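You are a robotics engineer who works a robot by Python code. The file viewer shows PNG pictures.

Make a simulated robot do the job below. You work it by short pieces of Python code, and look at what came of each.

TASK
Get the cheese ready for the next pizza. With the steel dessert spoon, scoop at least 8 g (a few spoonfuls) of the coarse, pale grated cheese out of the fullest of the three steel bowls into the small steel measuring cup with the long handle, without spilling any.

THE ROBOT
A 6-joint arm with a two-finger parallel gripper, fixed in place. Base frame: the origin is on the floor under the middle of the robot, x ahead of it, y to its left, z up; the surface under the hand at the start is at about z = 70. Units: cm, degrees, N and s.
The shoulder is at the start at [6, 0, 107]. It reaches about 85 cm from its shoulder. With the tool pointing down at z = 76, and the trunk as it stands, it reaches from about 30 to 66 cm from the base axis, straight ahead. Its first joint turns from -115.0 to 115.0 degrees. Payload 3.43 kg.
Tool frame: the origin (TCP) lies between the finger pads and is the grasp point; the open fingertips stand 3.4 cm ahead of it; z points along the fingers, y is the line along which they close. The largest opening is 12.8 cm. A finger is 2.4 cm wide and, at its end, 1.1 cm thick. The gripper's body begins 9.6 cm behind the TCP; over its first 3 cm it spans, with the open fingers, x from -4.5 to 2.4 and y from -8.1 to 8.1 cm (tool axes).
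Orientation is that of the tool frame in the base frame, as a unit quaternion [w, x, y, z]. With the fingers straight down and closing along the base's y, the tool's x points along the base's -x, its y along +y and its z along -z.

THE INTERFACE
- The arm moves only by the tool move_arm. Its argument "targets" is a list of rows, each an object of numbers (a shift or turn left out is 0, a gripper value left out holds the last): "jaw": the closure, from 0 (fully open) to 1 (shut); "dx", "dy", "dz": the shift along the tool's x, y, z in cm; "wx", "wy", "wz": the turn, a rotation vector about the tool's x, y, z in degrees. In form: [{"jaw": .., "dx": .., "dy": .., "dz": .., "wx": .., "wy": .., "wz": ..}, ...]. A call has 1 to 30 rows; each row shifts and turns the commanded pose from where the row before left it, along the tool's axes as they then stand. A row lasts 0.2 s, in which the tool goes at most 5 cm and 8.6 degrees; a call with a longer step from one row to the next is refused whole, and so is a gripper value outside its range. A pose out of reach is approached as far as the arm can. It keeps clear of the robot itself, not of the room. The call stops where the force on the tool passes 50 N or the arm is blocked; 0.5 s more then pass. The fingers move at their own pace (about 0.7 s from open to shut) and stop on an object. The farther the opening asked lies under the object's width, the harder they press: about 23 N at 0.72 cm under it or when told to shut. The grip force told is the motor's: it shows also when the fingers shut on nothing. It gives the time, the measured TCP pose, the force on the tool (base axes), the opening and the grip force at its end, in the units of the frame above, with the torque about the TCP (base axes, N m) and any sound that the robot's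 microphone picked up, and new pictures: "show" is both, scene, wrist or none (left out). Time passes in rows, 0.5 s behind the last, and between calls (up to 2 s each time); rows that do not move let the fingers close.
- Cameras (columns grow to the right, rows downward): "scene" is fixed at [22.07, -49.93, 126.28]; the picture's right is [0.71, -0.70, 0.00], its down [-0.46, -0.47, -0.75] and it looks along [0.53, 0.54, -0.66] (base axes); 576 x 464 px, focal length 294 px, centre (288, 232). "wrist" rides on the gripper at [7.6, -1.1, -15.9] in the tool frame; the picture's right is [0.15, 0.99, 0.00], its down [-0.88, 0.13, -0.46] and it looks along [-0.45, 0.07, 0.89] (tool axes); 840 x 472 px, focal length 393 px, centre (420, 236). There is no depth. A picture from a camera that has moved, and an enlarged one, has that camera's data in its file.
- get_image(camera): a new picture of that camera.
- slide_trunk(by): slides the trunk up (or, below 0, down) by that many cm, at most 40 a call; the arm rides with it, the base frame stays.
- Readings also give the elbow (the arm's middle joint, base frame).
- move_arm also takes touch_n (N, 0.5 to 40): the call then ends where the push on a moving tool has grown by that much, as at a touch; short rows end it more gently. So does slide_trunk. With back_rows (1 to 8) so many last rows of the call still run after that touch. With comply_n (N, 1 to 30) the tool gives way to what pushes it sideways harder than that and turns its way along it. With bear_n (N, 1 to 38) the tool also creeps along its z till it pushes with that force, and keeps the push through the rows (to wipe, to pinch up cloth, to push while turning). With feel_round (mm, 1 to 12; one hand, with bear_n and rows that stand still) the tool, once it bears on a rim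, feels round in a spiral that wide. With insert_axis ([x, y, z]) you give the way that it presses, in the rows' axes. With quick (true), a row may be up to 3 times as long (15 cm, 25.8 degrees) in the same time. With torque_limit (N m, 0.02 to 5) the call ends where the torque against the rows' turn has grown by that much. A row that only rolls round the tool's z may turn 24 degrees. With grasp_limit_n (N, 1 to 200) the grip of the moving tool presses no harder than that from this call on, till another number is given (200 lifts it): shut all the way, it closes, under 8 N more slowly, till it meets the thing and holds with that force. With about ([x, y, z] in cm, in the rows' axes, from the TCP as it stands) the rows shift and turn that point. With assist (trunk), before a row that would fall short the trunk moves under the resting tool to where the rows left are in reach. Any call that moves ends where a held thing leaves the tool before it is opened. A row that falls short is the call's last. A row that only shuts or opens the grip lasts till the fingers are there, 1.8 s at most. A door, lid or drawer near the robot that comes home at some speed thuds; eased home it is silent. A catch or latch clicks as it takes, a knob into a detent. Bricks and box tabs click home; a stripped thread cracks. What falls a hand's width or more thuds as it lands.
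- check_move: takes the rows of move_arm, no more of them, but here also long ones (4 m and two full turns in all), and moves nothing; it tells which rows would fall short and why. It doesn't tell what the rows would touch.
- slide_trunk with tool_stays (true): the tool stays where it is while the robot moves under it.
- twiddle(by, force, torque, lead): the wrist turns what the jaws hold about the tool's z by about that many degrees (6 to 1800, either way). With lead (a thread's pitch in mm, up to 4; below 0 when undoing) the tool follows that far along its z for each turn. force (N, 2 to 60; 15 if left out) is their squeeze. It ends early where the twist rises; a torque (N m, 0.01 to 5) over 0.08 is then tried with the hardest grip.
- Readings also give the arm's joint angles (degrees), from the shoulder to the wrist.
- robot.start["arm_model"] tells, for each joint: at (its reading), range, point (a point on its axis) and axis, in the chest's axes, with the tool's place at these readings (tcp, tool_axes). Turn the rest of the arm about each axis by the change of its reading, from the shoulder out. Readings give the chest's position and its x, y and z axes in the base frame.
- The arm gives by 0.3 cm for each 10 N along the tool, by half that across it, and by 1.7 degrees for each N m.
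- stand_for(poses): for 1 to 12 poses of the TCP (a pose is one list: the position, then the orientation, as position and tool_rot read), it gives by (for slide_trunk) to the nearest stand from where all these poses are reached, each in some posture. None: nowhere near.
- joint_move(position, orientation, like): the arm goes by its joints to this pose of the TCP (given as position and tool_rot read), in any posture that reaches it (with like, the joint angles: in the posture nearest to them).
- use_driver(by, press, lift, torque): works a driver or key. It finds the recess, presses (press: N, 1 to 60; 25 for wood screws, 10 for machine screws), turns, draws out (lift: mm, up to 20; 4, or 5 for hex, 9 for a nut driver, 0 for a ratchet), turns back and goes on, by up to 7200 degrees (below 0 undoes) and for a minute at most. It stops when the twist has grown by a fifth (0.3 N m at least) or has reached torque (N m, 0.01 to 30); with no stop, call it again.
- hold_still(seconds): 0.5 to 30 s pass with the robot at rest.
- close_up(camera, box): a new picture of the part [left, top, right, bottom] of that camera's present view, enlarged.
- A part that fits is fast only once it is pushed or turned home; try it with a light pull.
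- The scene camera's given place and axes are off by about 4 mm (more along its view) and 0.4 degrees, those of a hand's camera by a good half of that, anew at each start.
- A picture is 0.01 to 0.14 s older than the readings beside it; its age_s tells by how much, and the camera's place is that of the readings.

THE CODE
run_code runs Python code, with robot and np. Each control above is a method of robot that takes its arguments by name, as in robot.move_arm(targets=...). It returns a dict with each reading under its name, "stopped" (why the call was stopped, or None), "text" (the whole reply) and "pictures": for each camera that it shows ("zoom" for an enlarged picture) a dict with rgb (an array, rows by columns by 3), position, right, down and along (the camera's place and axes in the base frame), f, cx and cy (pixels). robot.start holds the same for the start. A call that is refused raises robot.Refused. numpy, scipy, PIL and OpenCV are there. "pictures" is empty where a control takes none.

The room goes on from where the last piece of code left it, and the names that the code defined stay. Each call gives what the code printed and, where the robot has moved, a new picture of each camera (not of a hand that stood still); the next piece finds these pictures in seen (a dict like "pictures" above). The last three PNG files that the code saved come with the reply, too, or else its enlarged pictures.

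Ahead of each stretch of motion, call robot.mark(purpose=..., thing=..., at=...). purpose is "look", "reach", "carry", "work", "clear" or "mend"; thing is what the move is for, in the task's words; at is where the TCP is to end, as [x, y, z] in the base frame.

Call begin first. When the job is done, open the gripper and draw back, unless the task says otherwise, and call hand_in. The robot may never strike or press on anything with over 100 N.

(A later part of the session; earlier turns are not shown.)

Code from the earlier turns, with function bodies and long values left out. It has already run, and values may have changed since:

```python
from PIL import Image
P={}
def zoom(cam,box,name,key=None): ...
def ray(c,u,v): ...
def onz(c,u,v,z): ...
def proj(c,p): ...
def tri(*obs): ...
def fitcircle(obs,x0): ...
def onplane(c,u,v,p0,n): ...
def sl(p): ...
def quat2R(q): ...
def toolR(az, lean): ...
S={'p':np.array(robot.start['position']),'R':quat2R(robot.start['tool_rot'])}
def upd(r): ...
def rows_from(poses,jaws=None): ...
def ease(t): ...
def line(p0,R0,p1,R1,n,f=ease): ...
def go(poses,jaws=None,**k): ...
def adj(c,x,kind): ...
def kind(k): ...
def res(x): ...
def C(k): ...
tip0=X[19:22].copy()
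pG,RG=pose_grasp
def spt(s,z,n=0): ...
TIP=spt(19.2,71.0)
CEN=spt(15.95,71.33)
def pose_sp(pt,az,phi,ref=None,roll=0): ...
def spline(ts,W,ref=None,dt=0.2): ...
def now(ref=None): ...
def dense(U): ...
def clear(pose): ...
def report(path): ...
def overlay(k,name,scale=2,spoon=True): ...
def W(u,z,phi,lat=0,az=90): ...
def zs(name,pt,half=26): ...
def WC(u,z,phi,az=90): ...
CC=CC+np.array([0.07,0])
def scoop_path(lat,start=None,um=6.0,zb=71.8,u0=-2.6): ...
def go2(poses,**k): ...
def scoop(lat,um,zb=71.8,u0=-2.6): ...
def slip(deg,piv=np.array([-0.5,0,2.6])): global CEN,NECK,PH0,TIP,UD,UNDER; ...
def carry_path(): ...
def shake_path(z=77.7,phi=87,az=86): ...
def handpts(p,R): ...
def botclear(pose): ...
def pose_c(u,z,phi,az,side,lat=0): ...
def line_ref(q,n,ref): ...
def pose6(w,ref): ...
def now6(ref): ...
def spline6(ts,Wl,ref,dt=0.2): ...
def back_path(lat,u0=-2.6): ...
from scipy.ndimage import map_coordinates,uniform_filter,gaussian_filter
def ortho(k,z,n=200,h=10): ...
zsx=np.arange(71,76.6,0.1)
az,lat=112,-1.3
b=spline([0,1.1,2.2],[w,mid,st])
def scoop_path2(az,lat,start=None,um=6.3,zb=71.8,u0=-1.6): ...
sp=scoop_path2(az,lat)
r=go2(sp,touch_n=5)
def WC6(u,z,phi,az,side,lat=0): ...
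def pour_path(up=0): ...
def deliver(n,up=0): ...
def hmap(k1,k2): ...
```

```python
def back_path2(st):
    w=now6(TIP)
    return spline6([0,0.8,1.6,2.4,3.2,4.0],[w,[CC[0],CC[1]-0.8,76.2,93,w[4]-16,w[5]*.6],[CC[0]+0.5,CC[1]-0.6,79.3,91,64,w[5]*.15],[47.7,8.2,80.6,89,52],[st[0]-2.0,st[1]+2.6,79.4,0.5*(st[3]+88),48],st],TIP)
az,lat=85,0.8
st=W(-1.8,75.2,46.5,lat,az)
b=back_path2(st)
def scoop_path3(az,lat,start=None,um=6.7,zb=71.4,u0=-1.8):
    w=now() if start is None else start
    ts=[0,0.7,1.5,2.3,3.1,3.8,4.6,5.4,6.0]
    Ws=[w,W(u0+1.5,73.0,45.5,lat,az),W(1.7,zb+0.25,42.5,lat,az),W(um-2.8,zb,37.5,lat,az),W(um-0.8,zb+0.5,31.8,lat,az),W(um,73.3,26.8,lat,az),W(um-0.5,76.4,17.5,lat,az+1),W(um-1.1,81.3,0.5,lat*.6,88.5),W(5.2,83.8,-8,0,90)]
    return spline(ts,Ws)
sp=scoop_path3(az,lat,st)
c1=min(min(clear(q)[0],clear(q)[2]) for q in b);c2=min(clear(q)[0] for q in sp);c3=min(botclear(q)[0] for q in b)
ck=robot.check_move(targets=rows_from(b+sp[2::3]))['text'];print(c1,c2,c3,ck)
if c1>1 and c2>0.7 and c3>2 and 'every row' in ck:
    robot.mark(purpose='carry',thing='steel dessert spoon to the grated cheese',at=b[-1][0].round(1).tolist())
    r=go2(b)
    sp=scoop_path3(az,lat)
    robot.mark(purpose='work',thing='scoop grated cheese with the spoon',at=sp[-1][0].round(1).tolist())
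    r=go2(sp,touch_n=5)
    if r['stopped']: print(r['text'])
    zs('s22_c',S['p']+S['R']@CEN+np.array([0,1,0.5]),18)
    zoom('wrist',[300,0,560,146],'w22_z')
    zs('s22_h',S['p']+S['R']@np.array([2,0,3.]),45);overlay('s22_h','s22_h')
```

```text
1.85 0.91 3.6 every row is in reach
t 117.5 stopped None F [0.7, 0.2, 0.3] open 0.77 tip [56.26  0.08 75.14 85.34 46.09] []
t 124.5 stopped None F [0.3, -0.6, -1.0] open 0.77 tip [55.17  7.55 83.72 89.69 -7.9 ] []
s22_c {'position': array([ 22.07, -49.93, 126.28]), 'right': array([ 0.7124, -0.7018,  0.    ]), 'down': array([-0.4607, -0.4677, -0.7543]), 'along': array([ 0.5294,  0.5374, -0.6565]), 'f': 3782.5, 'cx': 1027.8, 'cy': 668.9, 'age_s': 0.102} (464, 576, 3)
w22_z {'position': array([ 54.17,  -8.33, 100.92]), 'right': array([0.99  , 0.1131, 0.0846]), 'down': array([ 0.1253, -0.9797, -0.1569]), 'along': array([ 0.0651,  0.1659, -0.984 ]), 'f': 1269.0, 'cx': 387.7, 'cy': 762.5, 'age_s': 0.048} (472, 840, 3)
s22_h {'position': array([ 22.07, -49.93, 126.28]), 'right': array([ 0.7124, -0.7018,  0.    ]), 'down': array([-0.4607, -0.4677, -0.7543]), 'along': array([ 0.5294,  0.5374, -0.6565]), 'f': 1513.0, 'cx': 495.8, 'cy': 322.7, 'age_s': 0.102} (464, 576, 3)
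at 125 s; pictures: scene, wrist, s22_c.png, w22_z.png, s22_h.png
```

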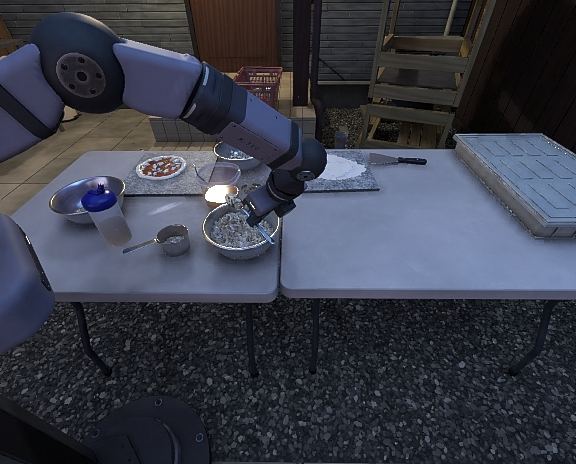

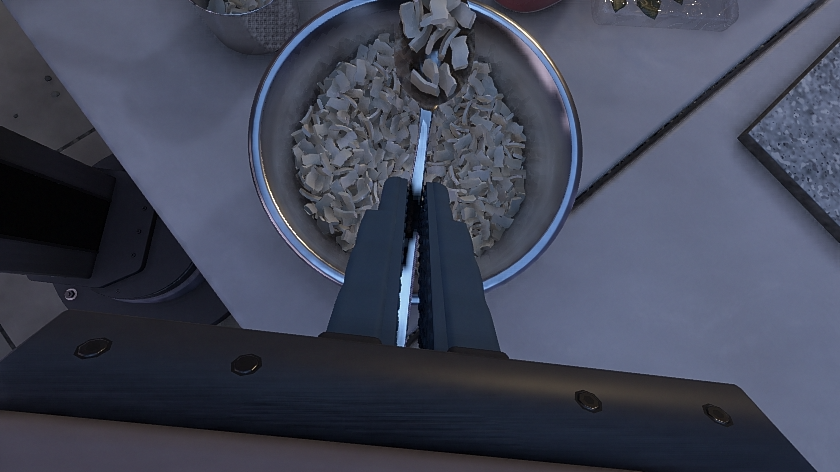

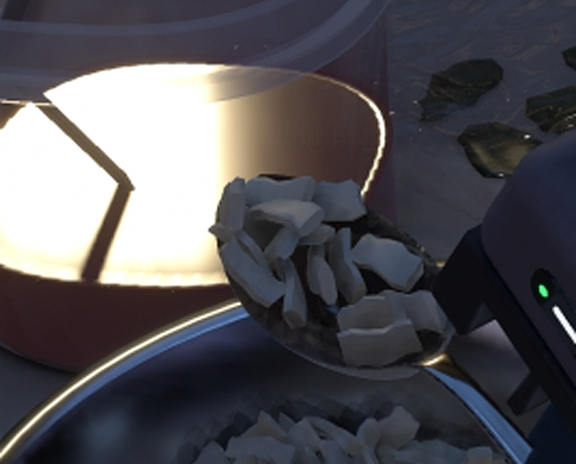

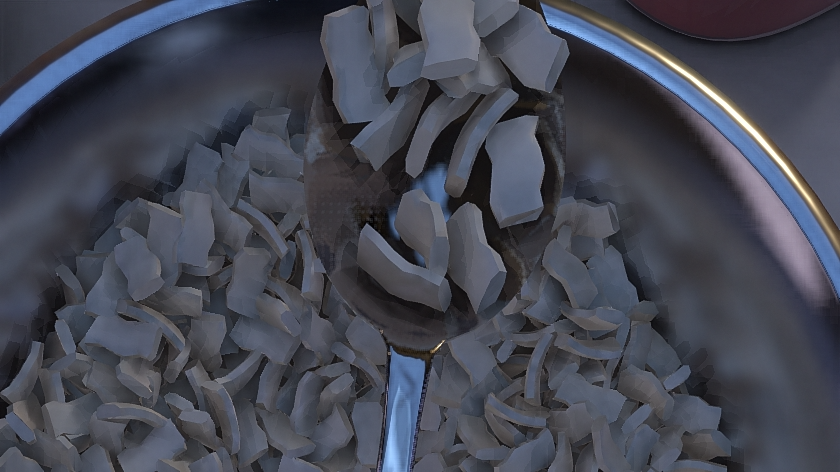

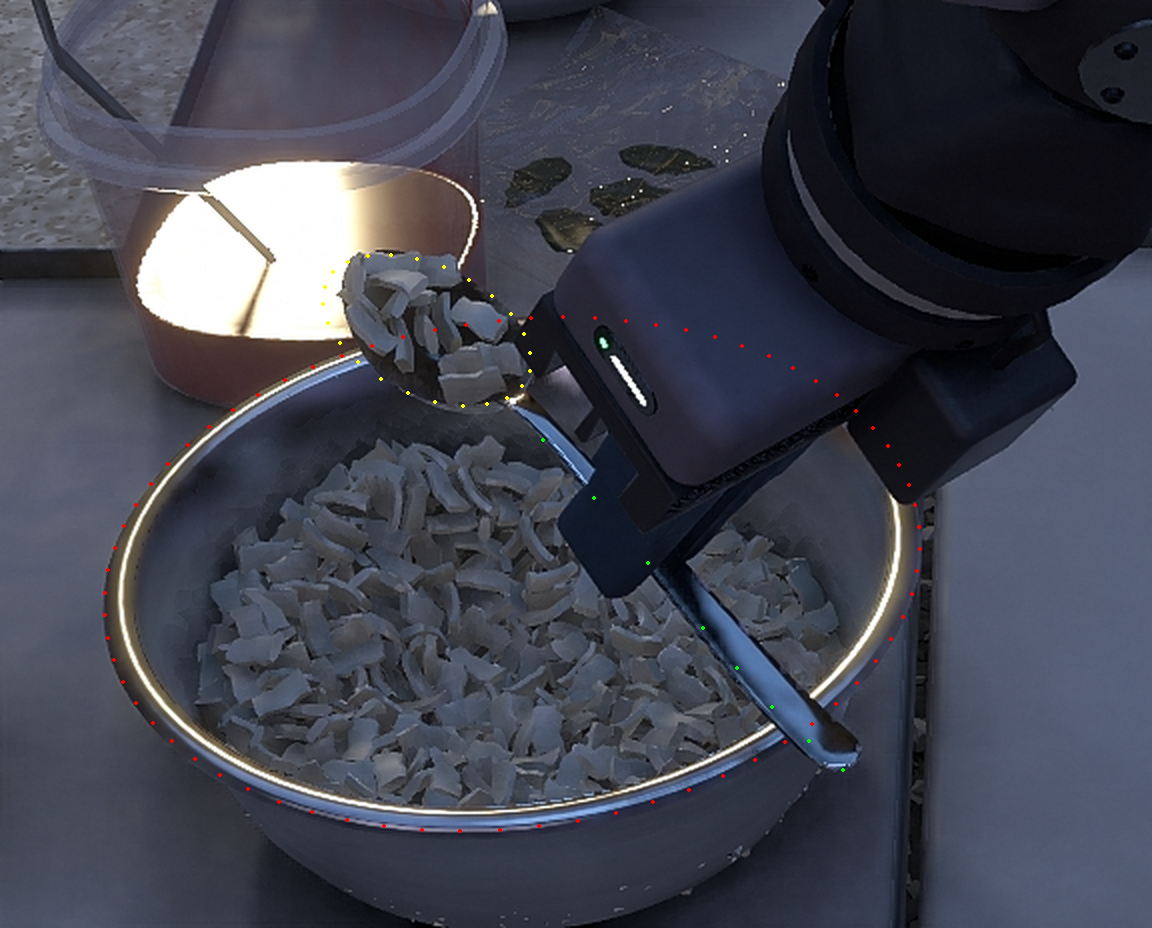

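```python
deliver(5,0.3)
zoom('wrist',[340,0,520,100],'w23_z')
zs('s23_d',np.r_[CC,75],24)
```

```text
min clearance 1.37
t 129.3 stopped None F [0.2, -0.1, 0.0] open 0.77 tip [41.2  15.6  77.51 90.02  2.76] []
every row is in reach 0.95 3.4
t 134.4 stopped None F [-0.3, -0.1, -0.6] open 0.77 tip [ 40.47  11.97  74.59  94.97 102.77] []
w23_z {'position': array([40.99, 33.46, 83.64]), 'right': array([ 0.8581,  0.1196, -0.4994]), 'down': array([0.4674, 0.2213, 0.8559]), 'along': array([ 0.2129, -0.9679,  0.134 ]), 'f': 1832.9, 'cx': 373.3, 'cy': 1101.3, 'age_s': 0.034} (472, 840, 3)
s23_d {'position': array([ 22.07, -49.93, 126.28]), 'right': array([ 0.7124, -0.7018,  0.    ]), 'down': array([-0.4607, -0.4677, -0.7543]), 'along': array([ 0.5294,  0.5374, -0.6565]), 'f': 2836.9, 'cx': 1399.2, 'cy': 210.7, 'age_s': 0.054} (464, 576, 3)
at 134 s; pictures: scene, wrist, over5.png, w23_z.png, s23_d.png
```

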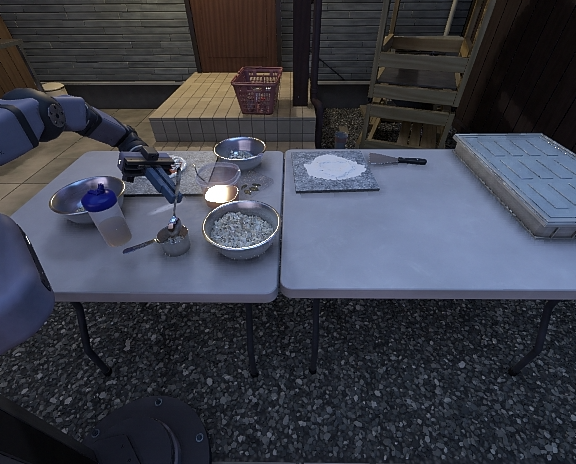

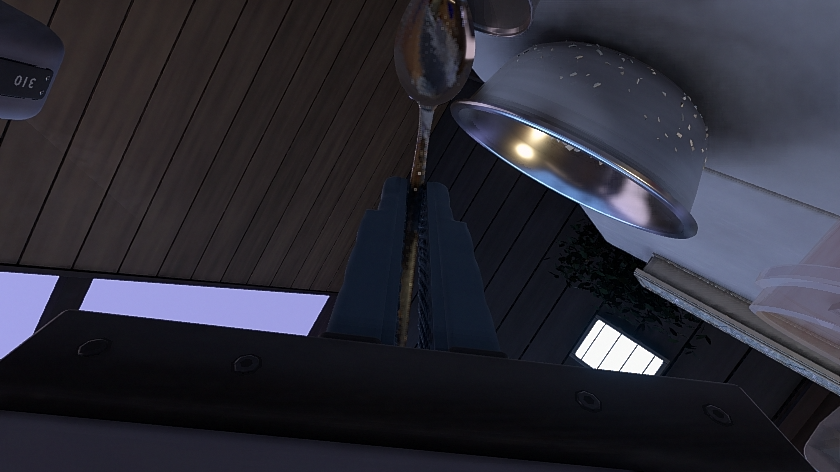

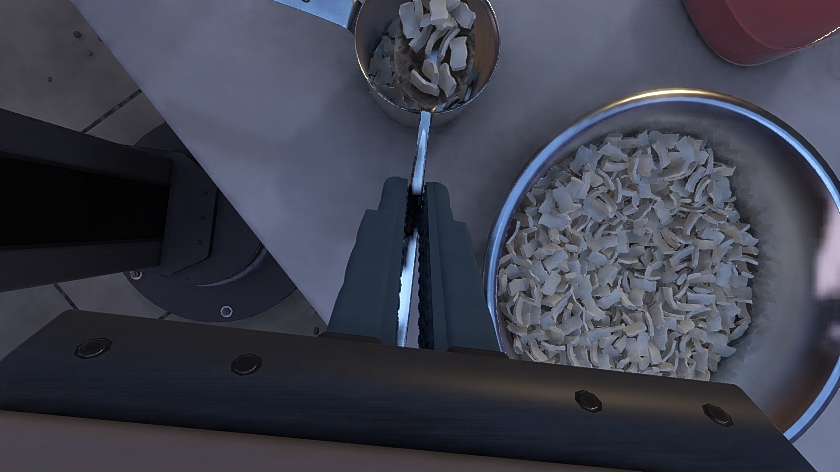

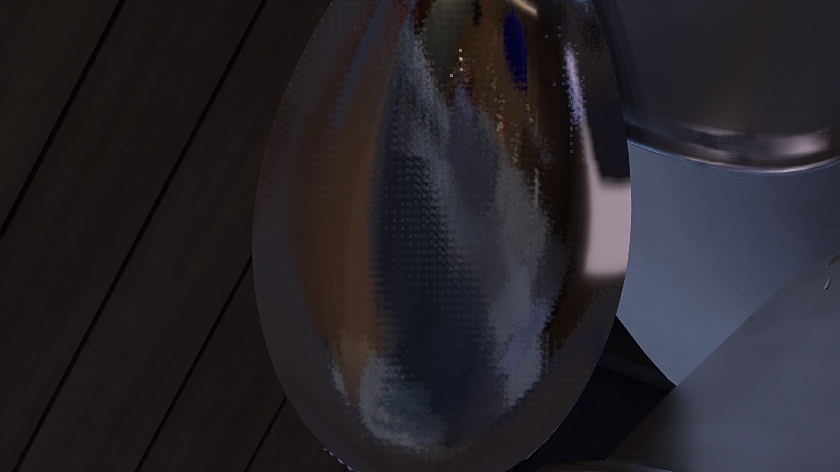

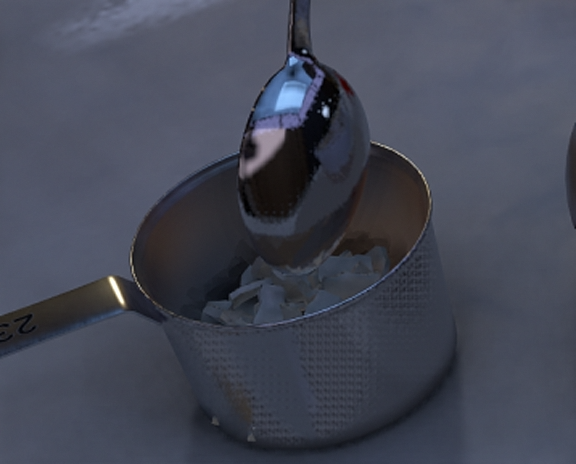

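```python
w=now6(TIP)
b=spline6([0,1.0,2.2],[w,[CC[0],CC[1]-0.6,76.6,95,w[4]-22,w[5]*.5],[CC[0],CC[1]+1.0,79.5,97,45,0]],TIP)
print(min(clear(q)[2] for q in b),min(clear(q)[0] for q in b),min(botclear(q)[0] for q in b),max(np.linalg.norm([r['wx'],r['wy'],r['wz']]) for r in rows_from(b)))
robot.mark(purpose='carry',thing='steel dessert spoon back to its place',at=pG.round(1).tolist())
r=go2(b)
zs('s24_d',np.r_[CC,76.5],24)
zoom('wrist',[300,0,560,146],'w24_z')
```

```text
1.86 5.5 3.4 7.970855634121095
t 137.1 stopped None F [-0.6, -0.2, -0.4] open 0.77 tip [40.94 14.82 79.64 96.89 44.56] []
s24_d {'position': array([ 22.07, -49.93, 126.28]), 'right': array([ 0.7124, -0.7018,  0.    ]), 'down': array([-0.4607, -0.4677, -0.7543]), 'along': array([ 0.5294,  0.5374, -0.6565]), 'f': 2836.9, 'cx': 1413.7, 'cy': 252.3, 'age_s': 0.1} (464, 576, 3)
w24_z {'position': array([ 39.42,  18.51, 102.49]), 'right': array([ 0.9659,  0.2561, -0.0388]), 'down': array([ 0.213 , -0.6993,  0.6823]), 'along': array([ 0.1477, -0.6673, -0.7301]), 'f': 1269.0, 'cx': 387.7, 'cy': 762.5, 'age_s': 0.046} (472, 840, 3)
at 137 s; pictures: scene, wrist, s24_d.png, w24_z.png
```

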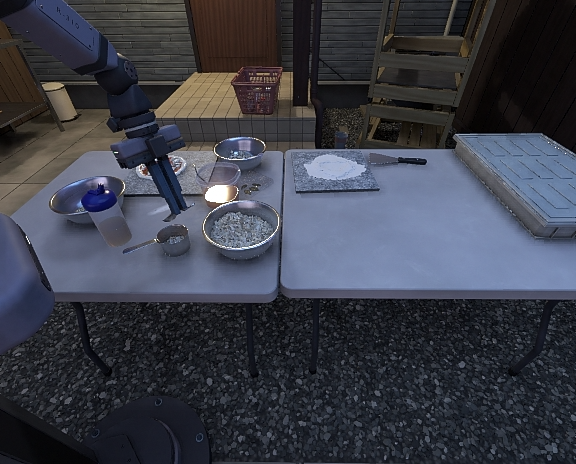

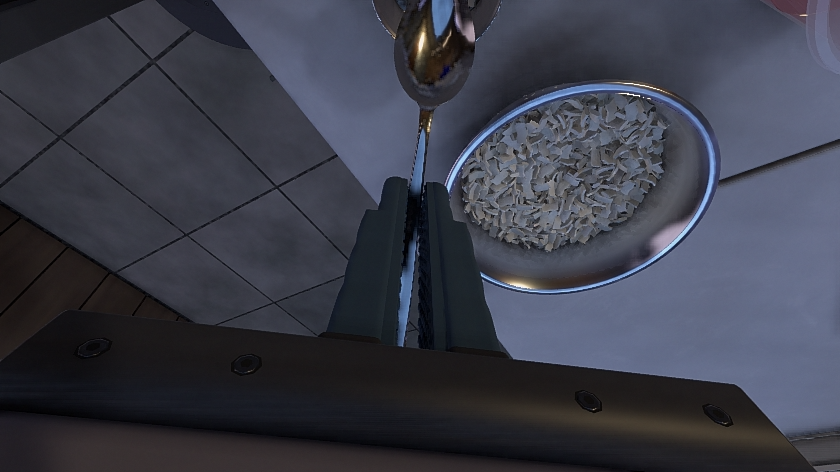

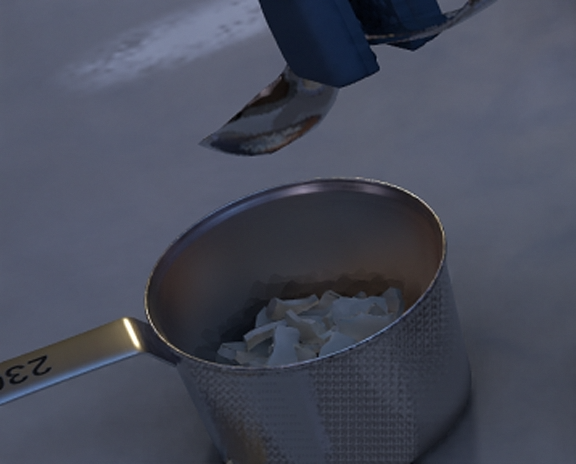

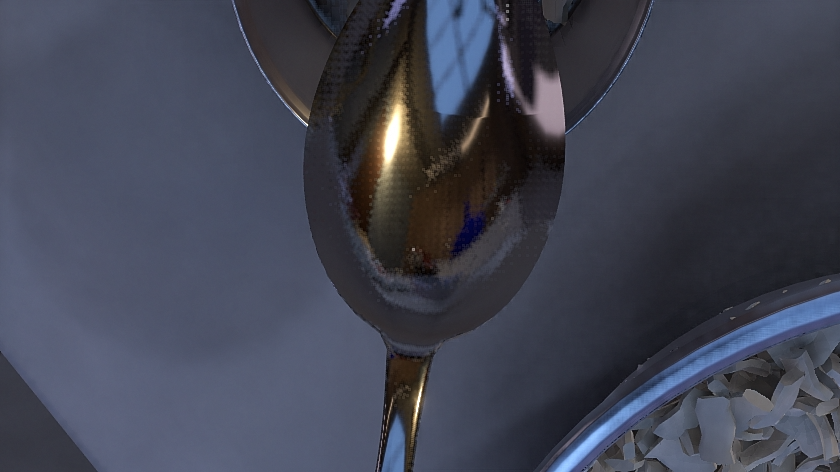

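```python
w=now6(TIP)
b=spline6([0,1.0,2.0],[w,[41.3,23.5,79.6,108,28,0],[40.6,31.5,78.0,121,15,0]],TIP)
print(min(clear(q)[2] for q in b),min(clear(q)[0] for q in b),min(botclear(q)[0] for q in b),max(np.linalg.norm([r['wx'],r['wy'],r['wz']]) for r in rows_from(b)))
p,R=b[-1]
c={'position':p+R@np.array([7.6,-1.1,-15.9]),'right':R@np.array([.15,.99,0]),'down':R@np.array([-.88,.13,-.46]),'along':R@np.array([-.45,.07,.89]),'f':393,'cx':420,'cy':236}
print(proj(c,np.r_[CC,72]),proj(c,np.r_[CC,75.2]))
robot.mark(purpose='carry',thing='steel dessert spoon back to its place',at=pG.round(1).tolist())
r=go2(b)
P['w25']=robot.get_image(camera='wrist')['pictures']['wrist']
u,v=proj(C('w25'),np.r_[CC,73.5])
zoom('wrist',[u-125,v-70,u+125,v+70],'w25_z')
```

```text
4.42 4.52 12.1 5.246066066110872
[283.8023683  229.77743638] [268.71862124 241.10749305]
t 139.4 stopped None F [0.9, 0.1, -0.6] open 0.77 tip [ 40.52  31.39  77.77 121.17  15.2 ] []
w25_z {'position': array([43.69, 24.16, 99.69]), 'right': array([0.773 , 0.6337, 0.0282]), 'down': array([ 0.61  , -0.7549,  0.2406]), 'along': array([ 0.1738, -0.1688, -0.9702]), 'f': 1319.7, 'cx': 916.6, 'cy': 232.3, 'age_s': 0.025} (472, 840, 3)
at 139 s; pictures: scene, wrist, w25_z.png
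```

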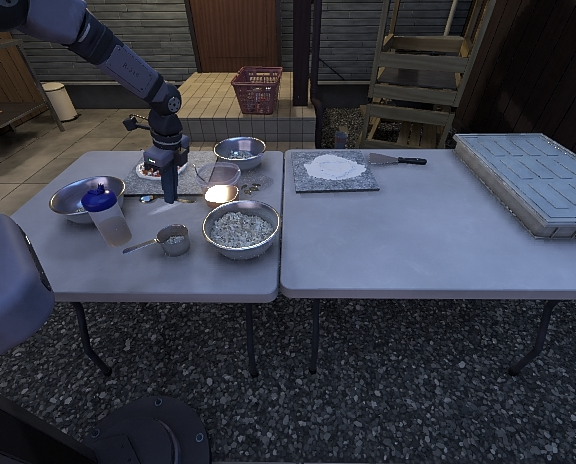

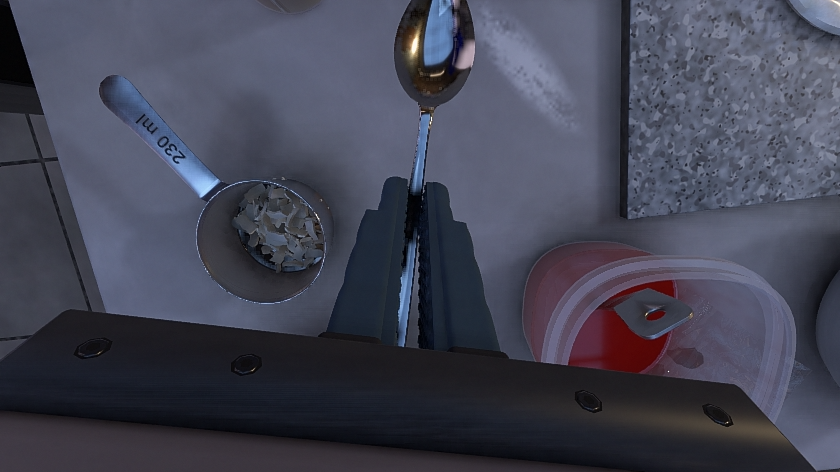

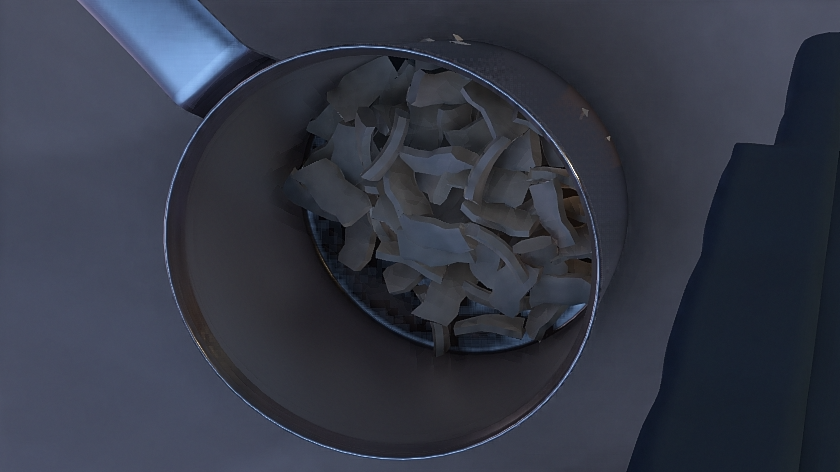

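```python
lad=tri((C('w25'),688,313),(C('s_tub'),57,117));print('ladle end',lad)
rest=[tip0[0]+0.05,tip0[1],71.0,134.7,5.7,0]
w=now6(TIP)
above=list(rest);above[2]+=1.0
b=spline6([0,0.8,1.8],[w,[38.8,37.8,75.6,130.5,9,0],above],TIP)
fin=pose6(rest,TIP)
print('hand to ladle',min(np.linalg.norm(handpts(*q)-lad[0],axis=1).min() for q in b+[fin]),'bottle',min(botclear(q)[0] for q in b+[fin]),'lowest',clear(fin)[3],fin[0],pG)
robot.mark(purpose='carry',thing='steel dessert spoon back to its place',at=fin[0].round(1).tolist())
r=go2(b)
low=list(rest);low[2]-=0.1;q=pose6(low,TIP)
r=go2(line(S['p'],S['R'],q[0],q[1],5),touch_n=2)
print(r['text'])
zoom('scene',[120,180,190,235],'s26_f')
```

```text
ladle end (array([57.26, 26.35, 84.65]), [0.01, 0.01])
hand to ladle 3.7631522858718296 bottle 7.2 lowest 69.95 [46.44649241 31.54415642 73.68375687] [46.34 31.66 73.69]
t 141.5 stopped None F [-0.2, -0.5, -0.4] open 0.77 tip [ 38.01  40.18  71.94 134.49   5.82] []
t 143.2 stopped stopped in row 5: the force on the tool changed by as much as was asked; the commanded pose now lies on the row's line, as far along as the tool got F [-0.5, 0.3, -0.7] open 0.77 tip [ 37.7   40.22  71.11 134.94   5.2 ] []
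t: 143.2
position: [46.31, 31.58, 73.69]
tool_rot: [-0.186, 0.375, 0.905, 0.079]
wrist_force: [-0.5, 0.3, -0.7]
moment: [-0.01, 0.02, -0.03]
opening: 0.77
gripper_force: 22.7
joint angles: [-27.4, 67.6, 0.0, 65.7, 26.7, 56.9, 55.7]
elbow: [31.57, 13.3, 115.11]
joints allow a turn about the tool's z of: [110.0, -220.0]
trunk travel left (down, up): [-75.0, 24.0]
chest position: [0.01, -0.04, 107.05]
chest axes: [[1.0, 0.0, 0.0], [0.0, 1.0, 0.0], [0.0, 0.0, 1.0]]
stopped in row 5: the force on the tool changed by as much as was asked; the commanded pose now lies on the row's line, as far along as the tool got
s26_f {'position': array([ 22.07, -49.93, 126.28]), 'right': array([ 0.7124, -0.7018,  0.    ]), 'down': array([-0.4607, -0.4677, -0.7543]), 'along': array([ 0.5294,  0.5374, -0.6565]), 'f': 2414.9, 'cx': 1382.4, 'cy': 433.6, 'age_s': 0.078} (464, 576, 3)
at 143 s; pictures: scene, wrist, s26_f.png
```

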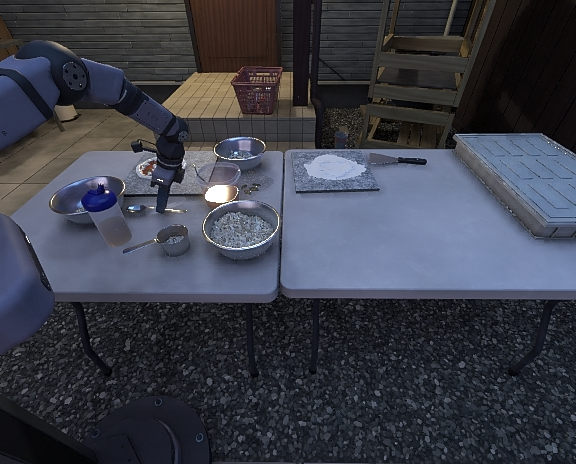

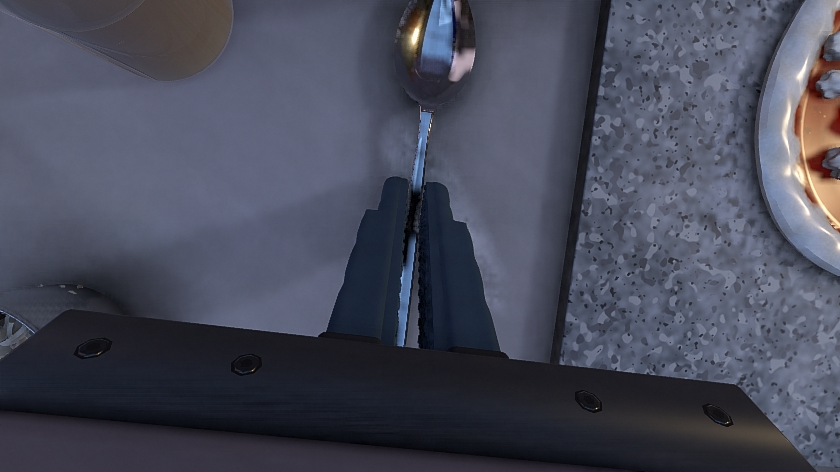

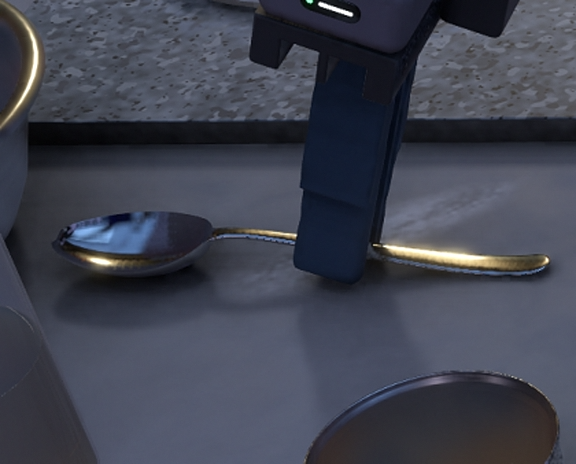

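```python
pend=np.array([45.0,30.5,91.0]);Rend=toolR(135,5)
robot.mark(purpose='clear',thing='steel dessert spoon',at=pend.tolist())
r=robot.move_arm(targets=[{'jaw':0.75}]);upd(r);print(r['opening'])
path=line(S['p'],S['R'],pend,Rend,10)
print(min(np.linalg.norm(handpts(*q)-lad[0],axis=1).min() for q in path),min(botclear(q)[0] for q in path))
jaws=[0.75,0.75,0.72,0.62,0.5,0.37,0.24,0.12,0.0,0.0]
r=go(path,jaws)
a=zoom('scene',[30,120,300,290],'s27')
zoom('scene',[125,200,255,290],'s27_b')
zoom('scene',[185,150,275,215],'s27_t')
```

```text
3.17
4.151850140408673 6.6
t: 146.3
position: [44.85, 30.65, 91.18]
tool_rot: [-0.039, 0.383, 0.923, 0.017]
wrist_force: [0.4, -0.3, 0.3]
moment: [-0.02, -0.02, -0.02]
opening: 12.81
gripper_force: 0.0
joint angles: [-35.6, 39.5, 0.0, 79.4, 5.5, 61.9, 78.1]
elbow: [23.49, 12.55, 127.76]
joints allow a turn about the tool's z of: [90.0, -250.0]
trunk travel left (down, up): [-75.0, 24.0]
chest position: [-0.0, -0.03, 107.05]
chest axes: [[1.0, 0.0, 0.0001], [0.0, 1.0, -0.0001], [-0.0001, 0.0001, 1.0]]
s27 {'position': array([ 22.07, -49.93, 126.28]), 'right': array([ 0.7124, -0.7018,  0.    ]), 'down': array([-0.4607, -0.4677, -0.7543]), 'along': array([ 0.5294,  0.5374, -0.6565]), 'f': 626.1, 'cx': 550.4, 'cy': 289.6, 'age_s': 0.083} (464, 576, 3)
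s27_b {'position': array([ 22.07, -49.93, 126.28]), 'right': array([ 0.7124, -0.7018,  0.    ]), 'down': array([-0.4607, -0.4677, -0.7543]), 'along': array([ 0.5294,  0.5374, -0.6565]), 'f': 1300.3, 'cx': 722.2, 'cy': 174.4, 'age_s': 0.083} (464, 576, 3)
s27_t {'position': array([ 22.07, -49.93, 126.28]), 'right': array([ 0.7124, -0.7018,  0.    ]), 'down': array([-0.4607, -0.4677, -0.7543]), 'along': array([ 0.5294,  0.5374, -0.6565]), 'f': 1878.2, 'cx': 659.2, 'cy': 548.8, 'age_s': 0.083} (464, 576, 3)
at 146 s; pictures: scene, wrist, s27.png, s27_b.png, s27_t.png
```

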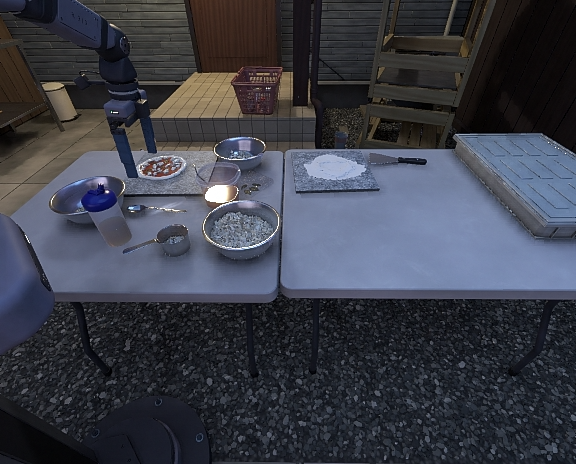

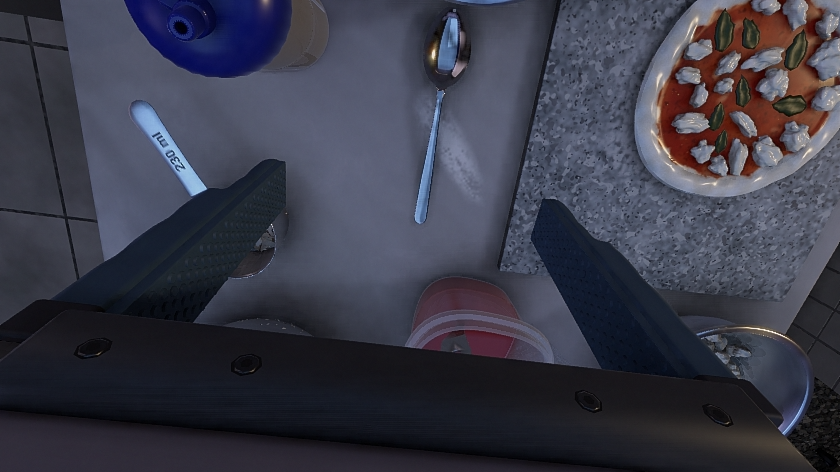

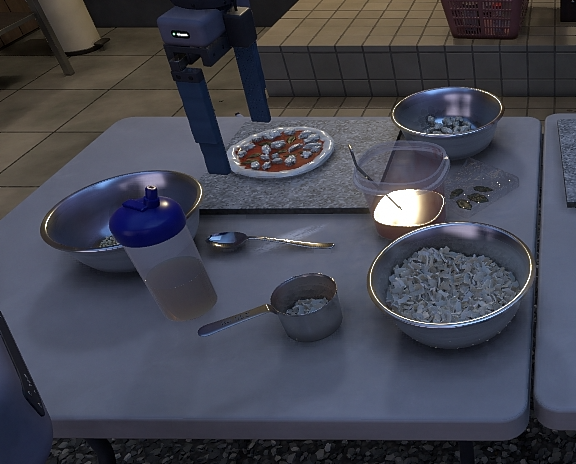

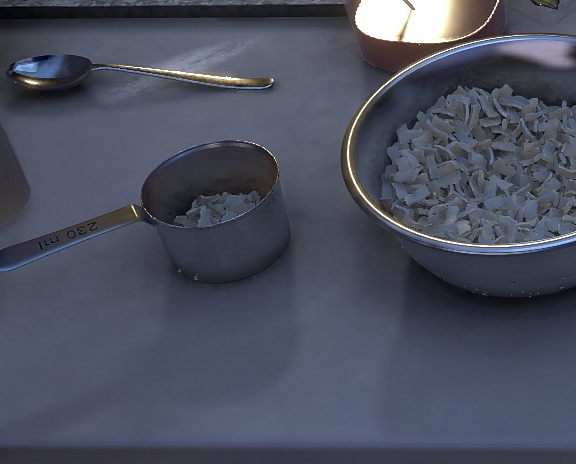

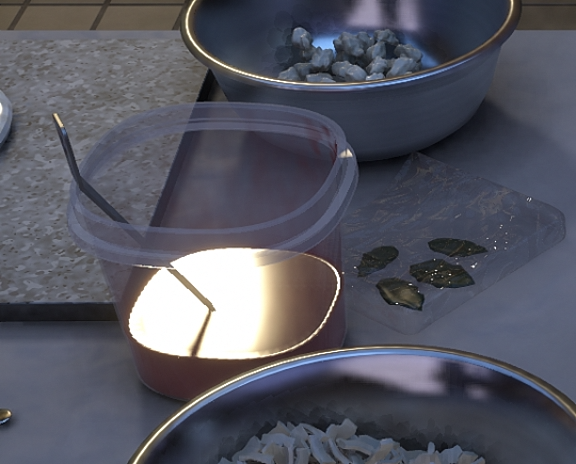

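Request:
hand_in()

```text
Handed in.
```

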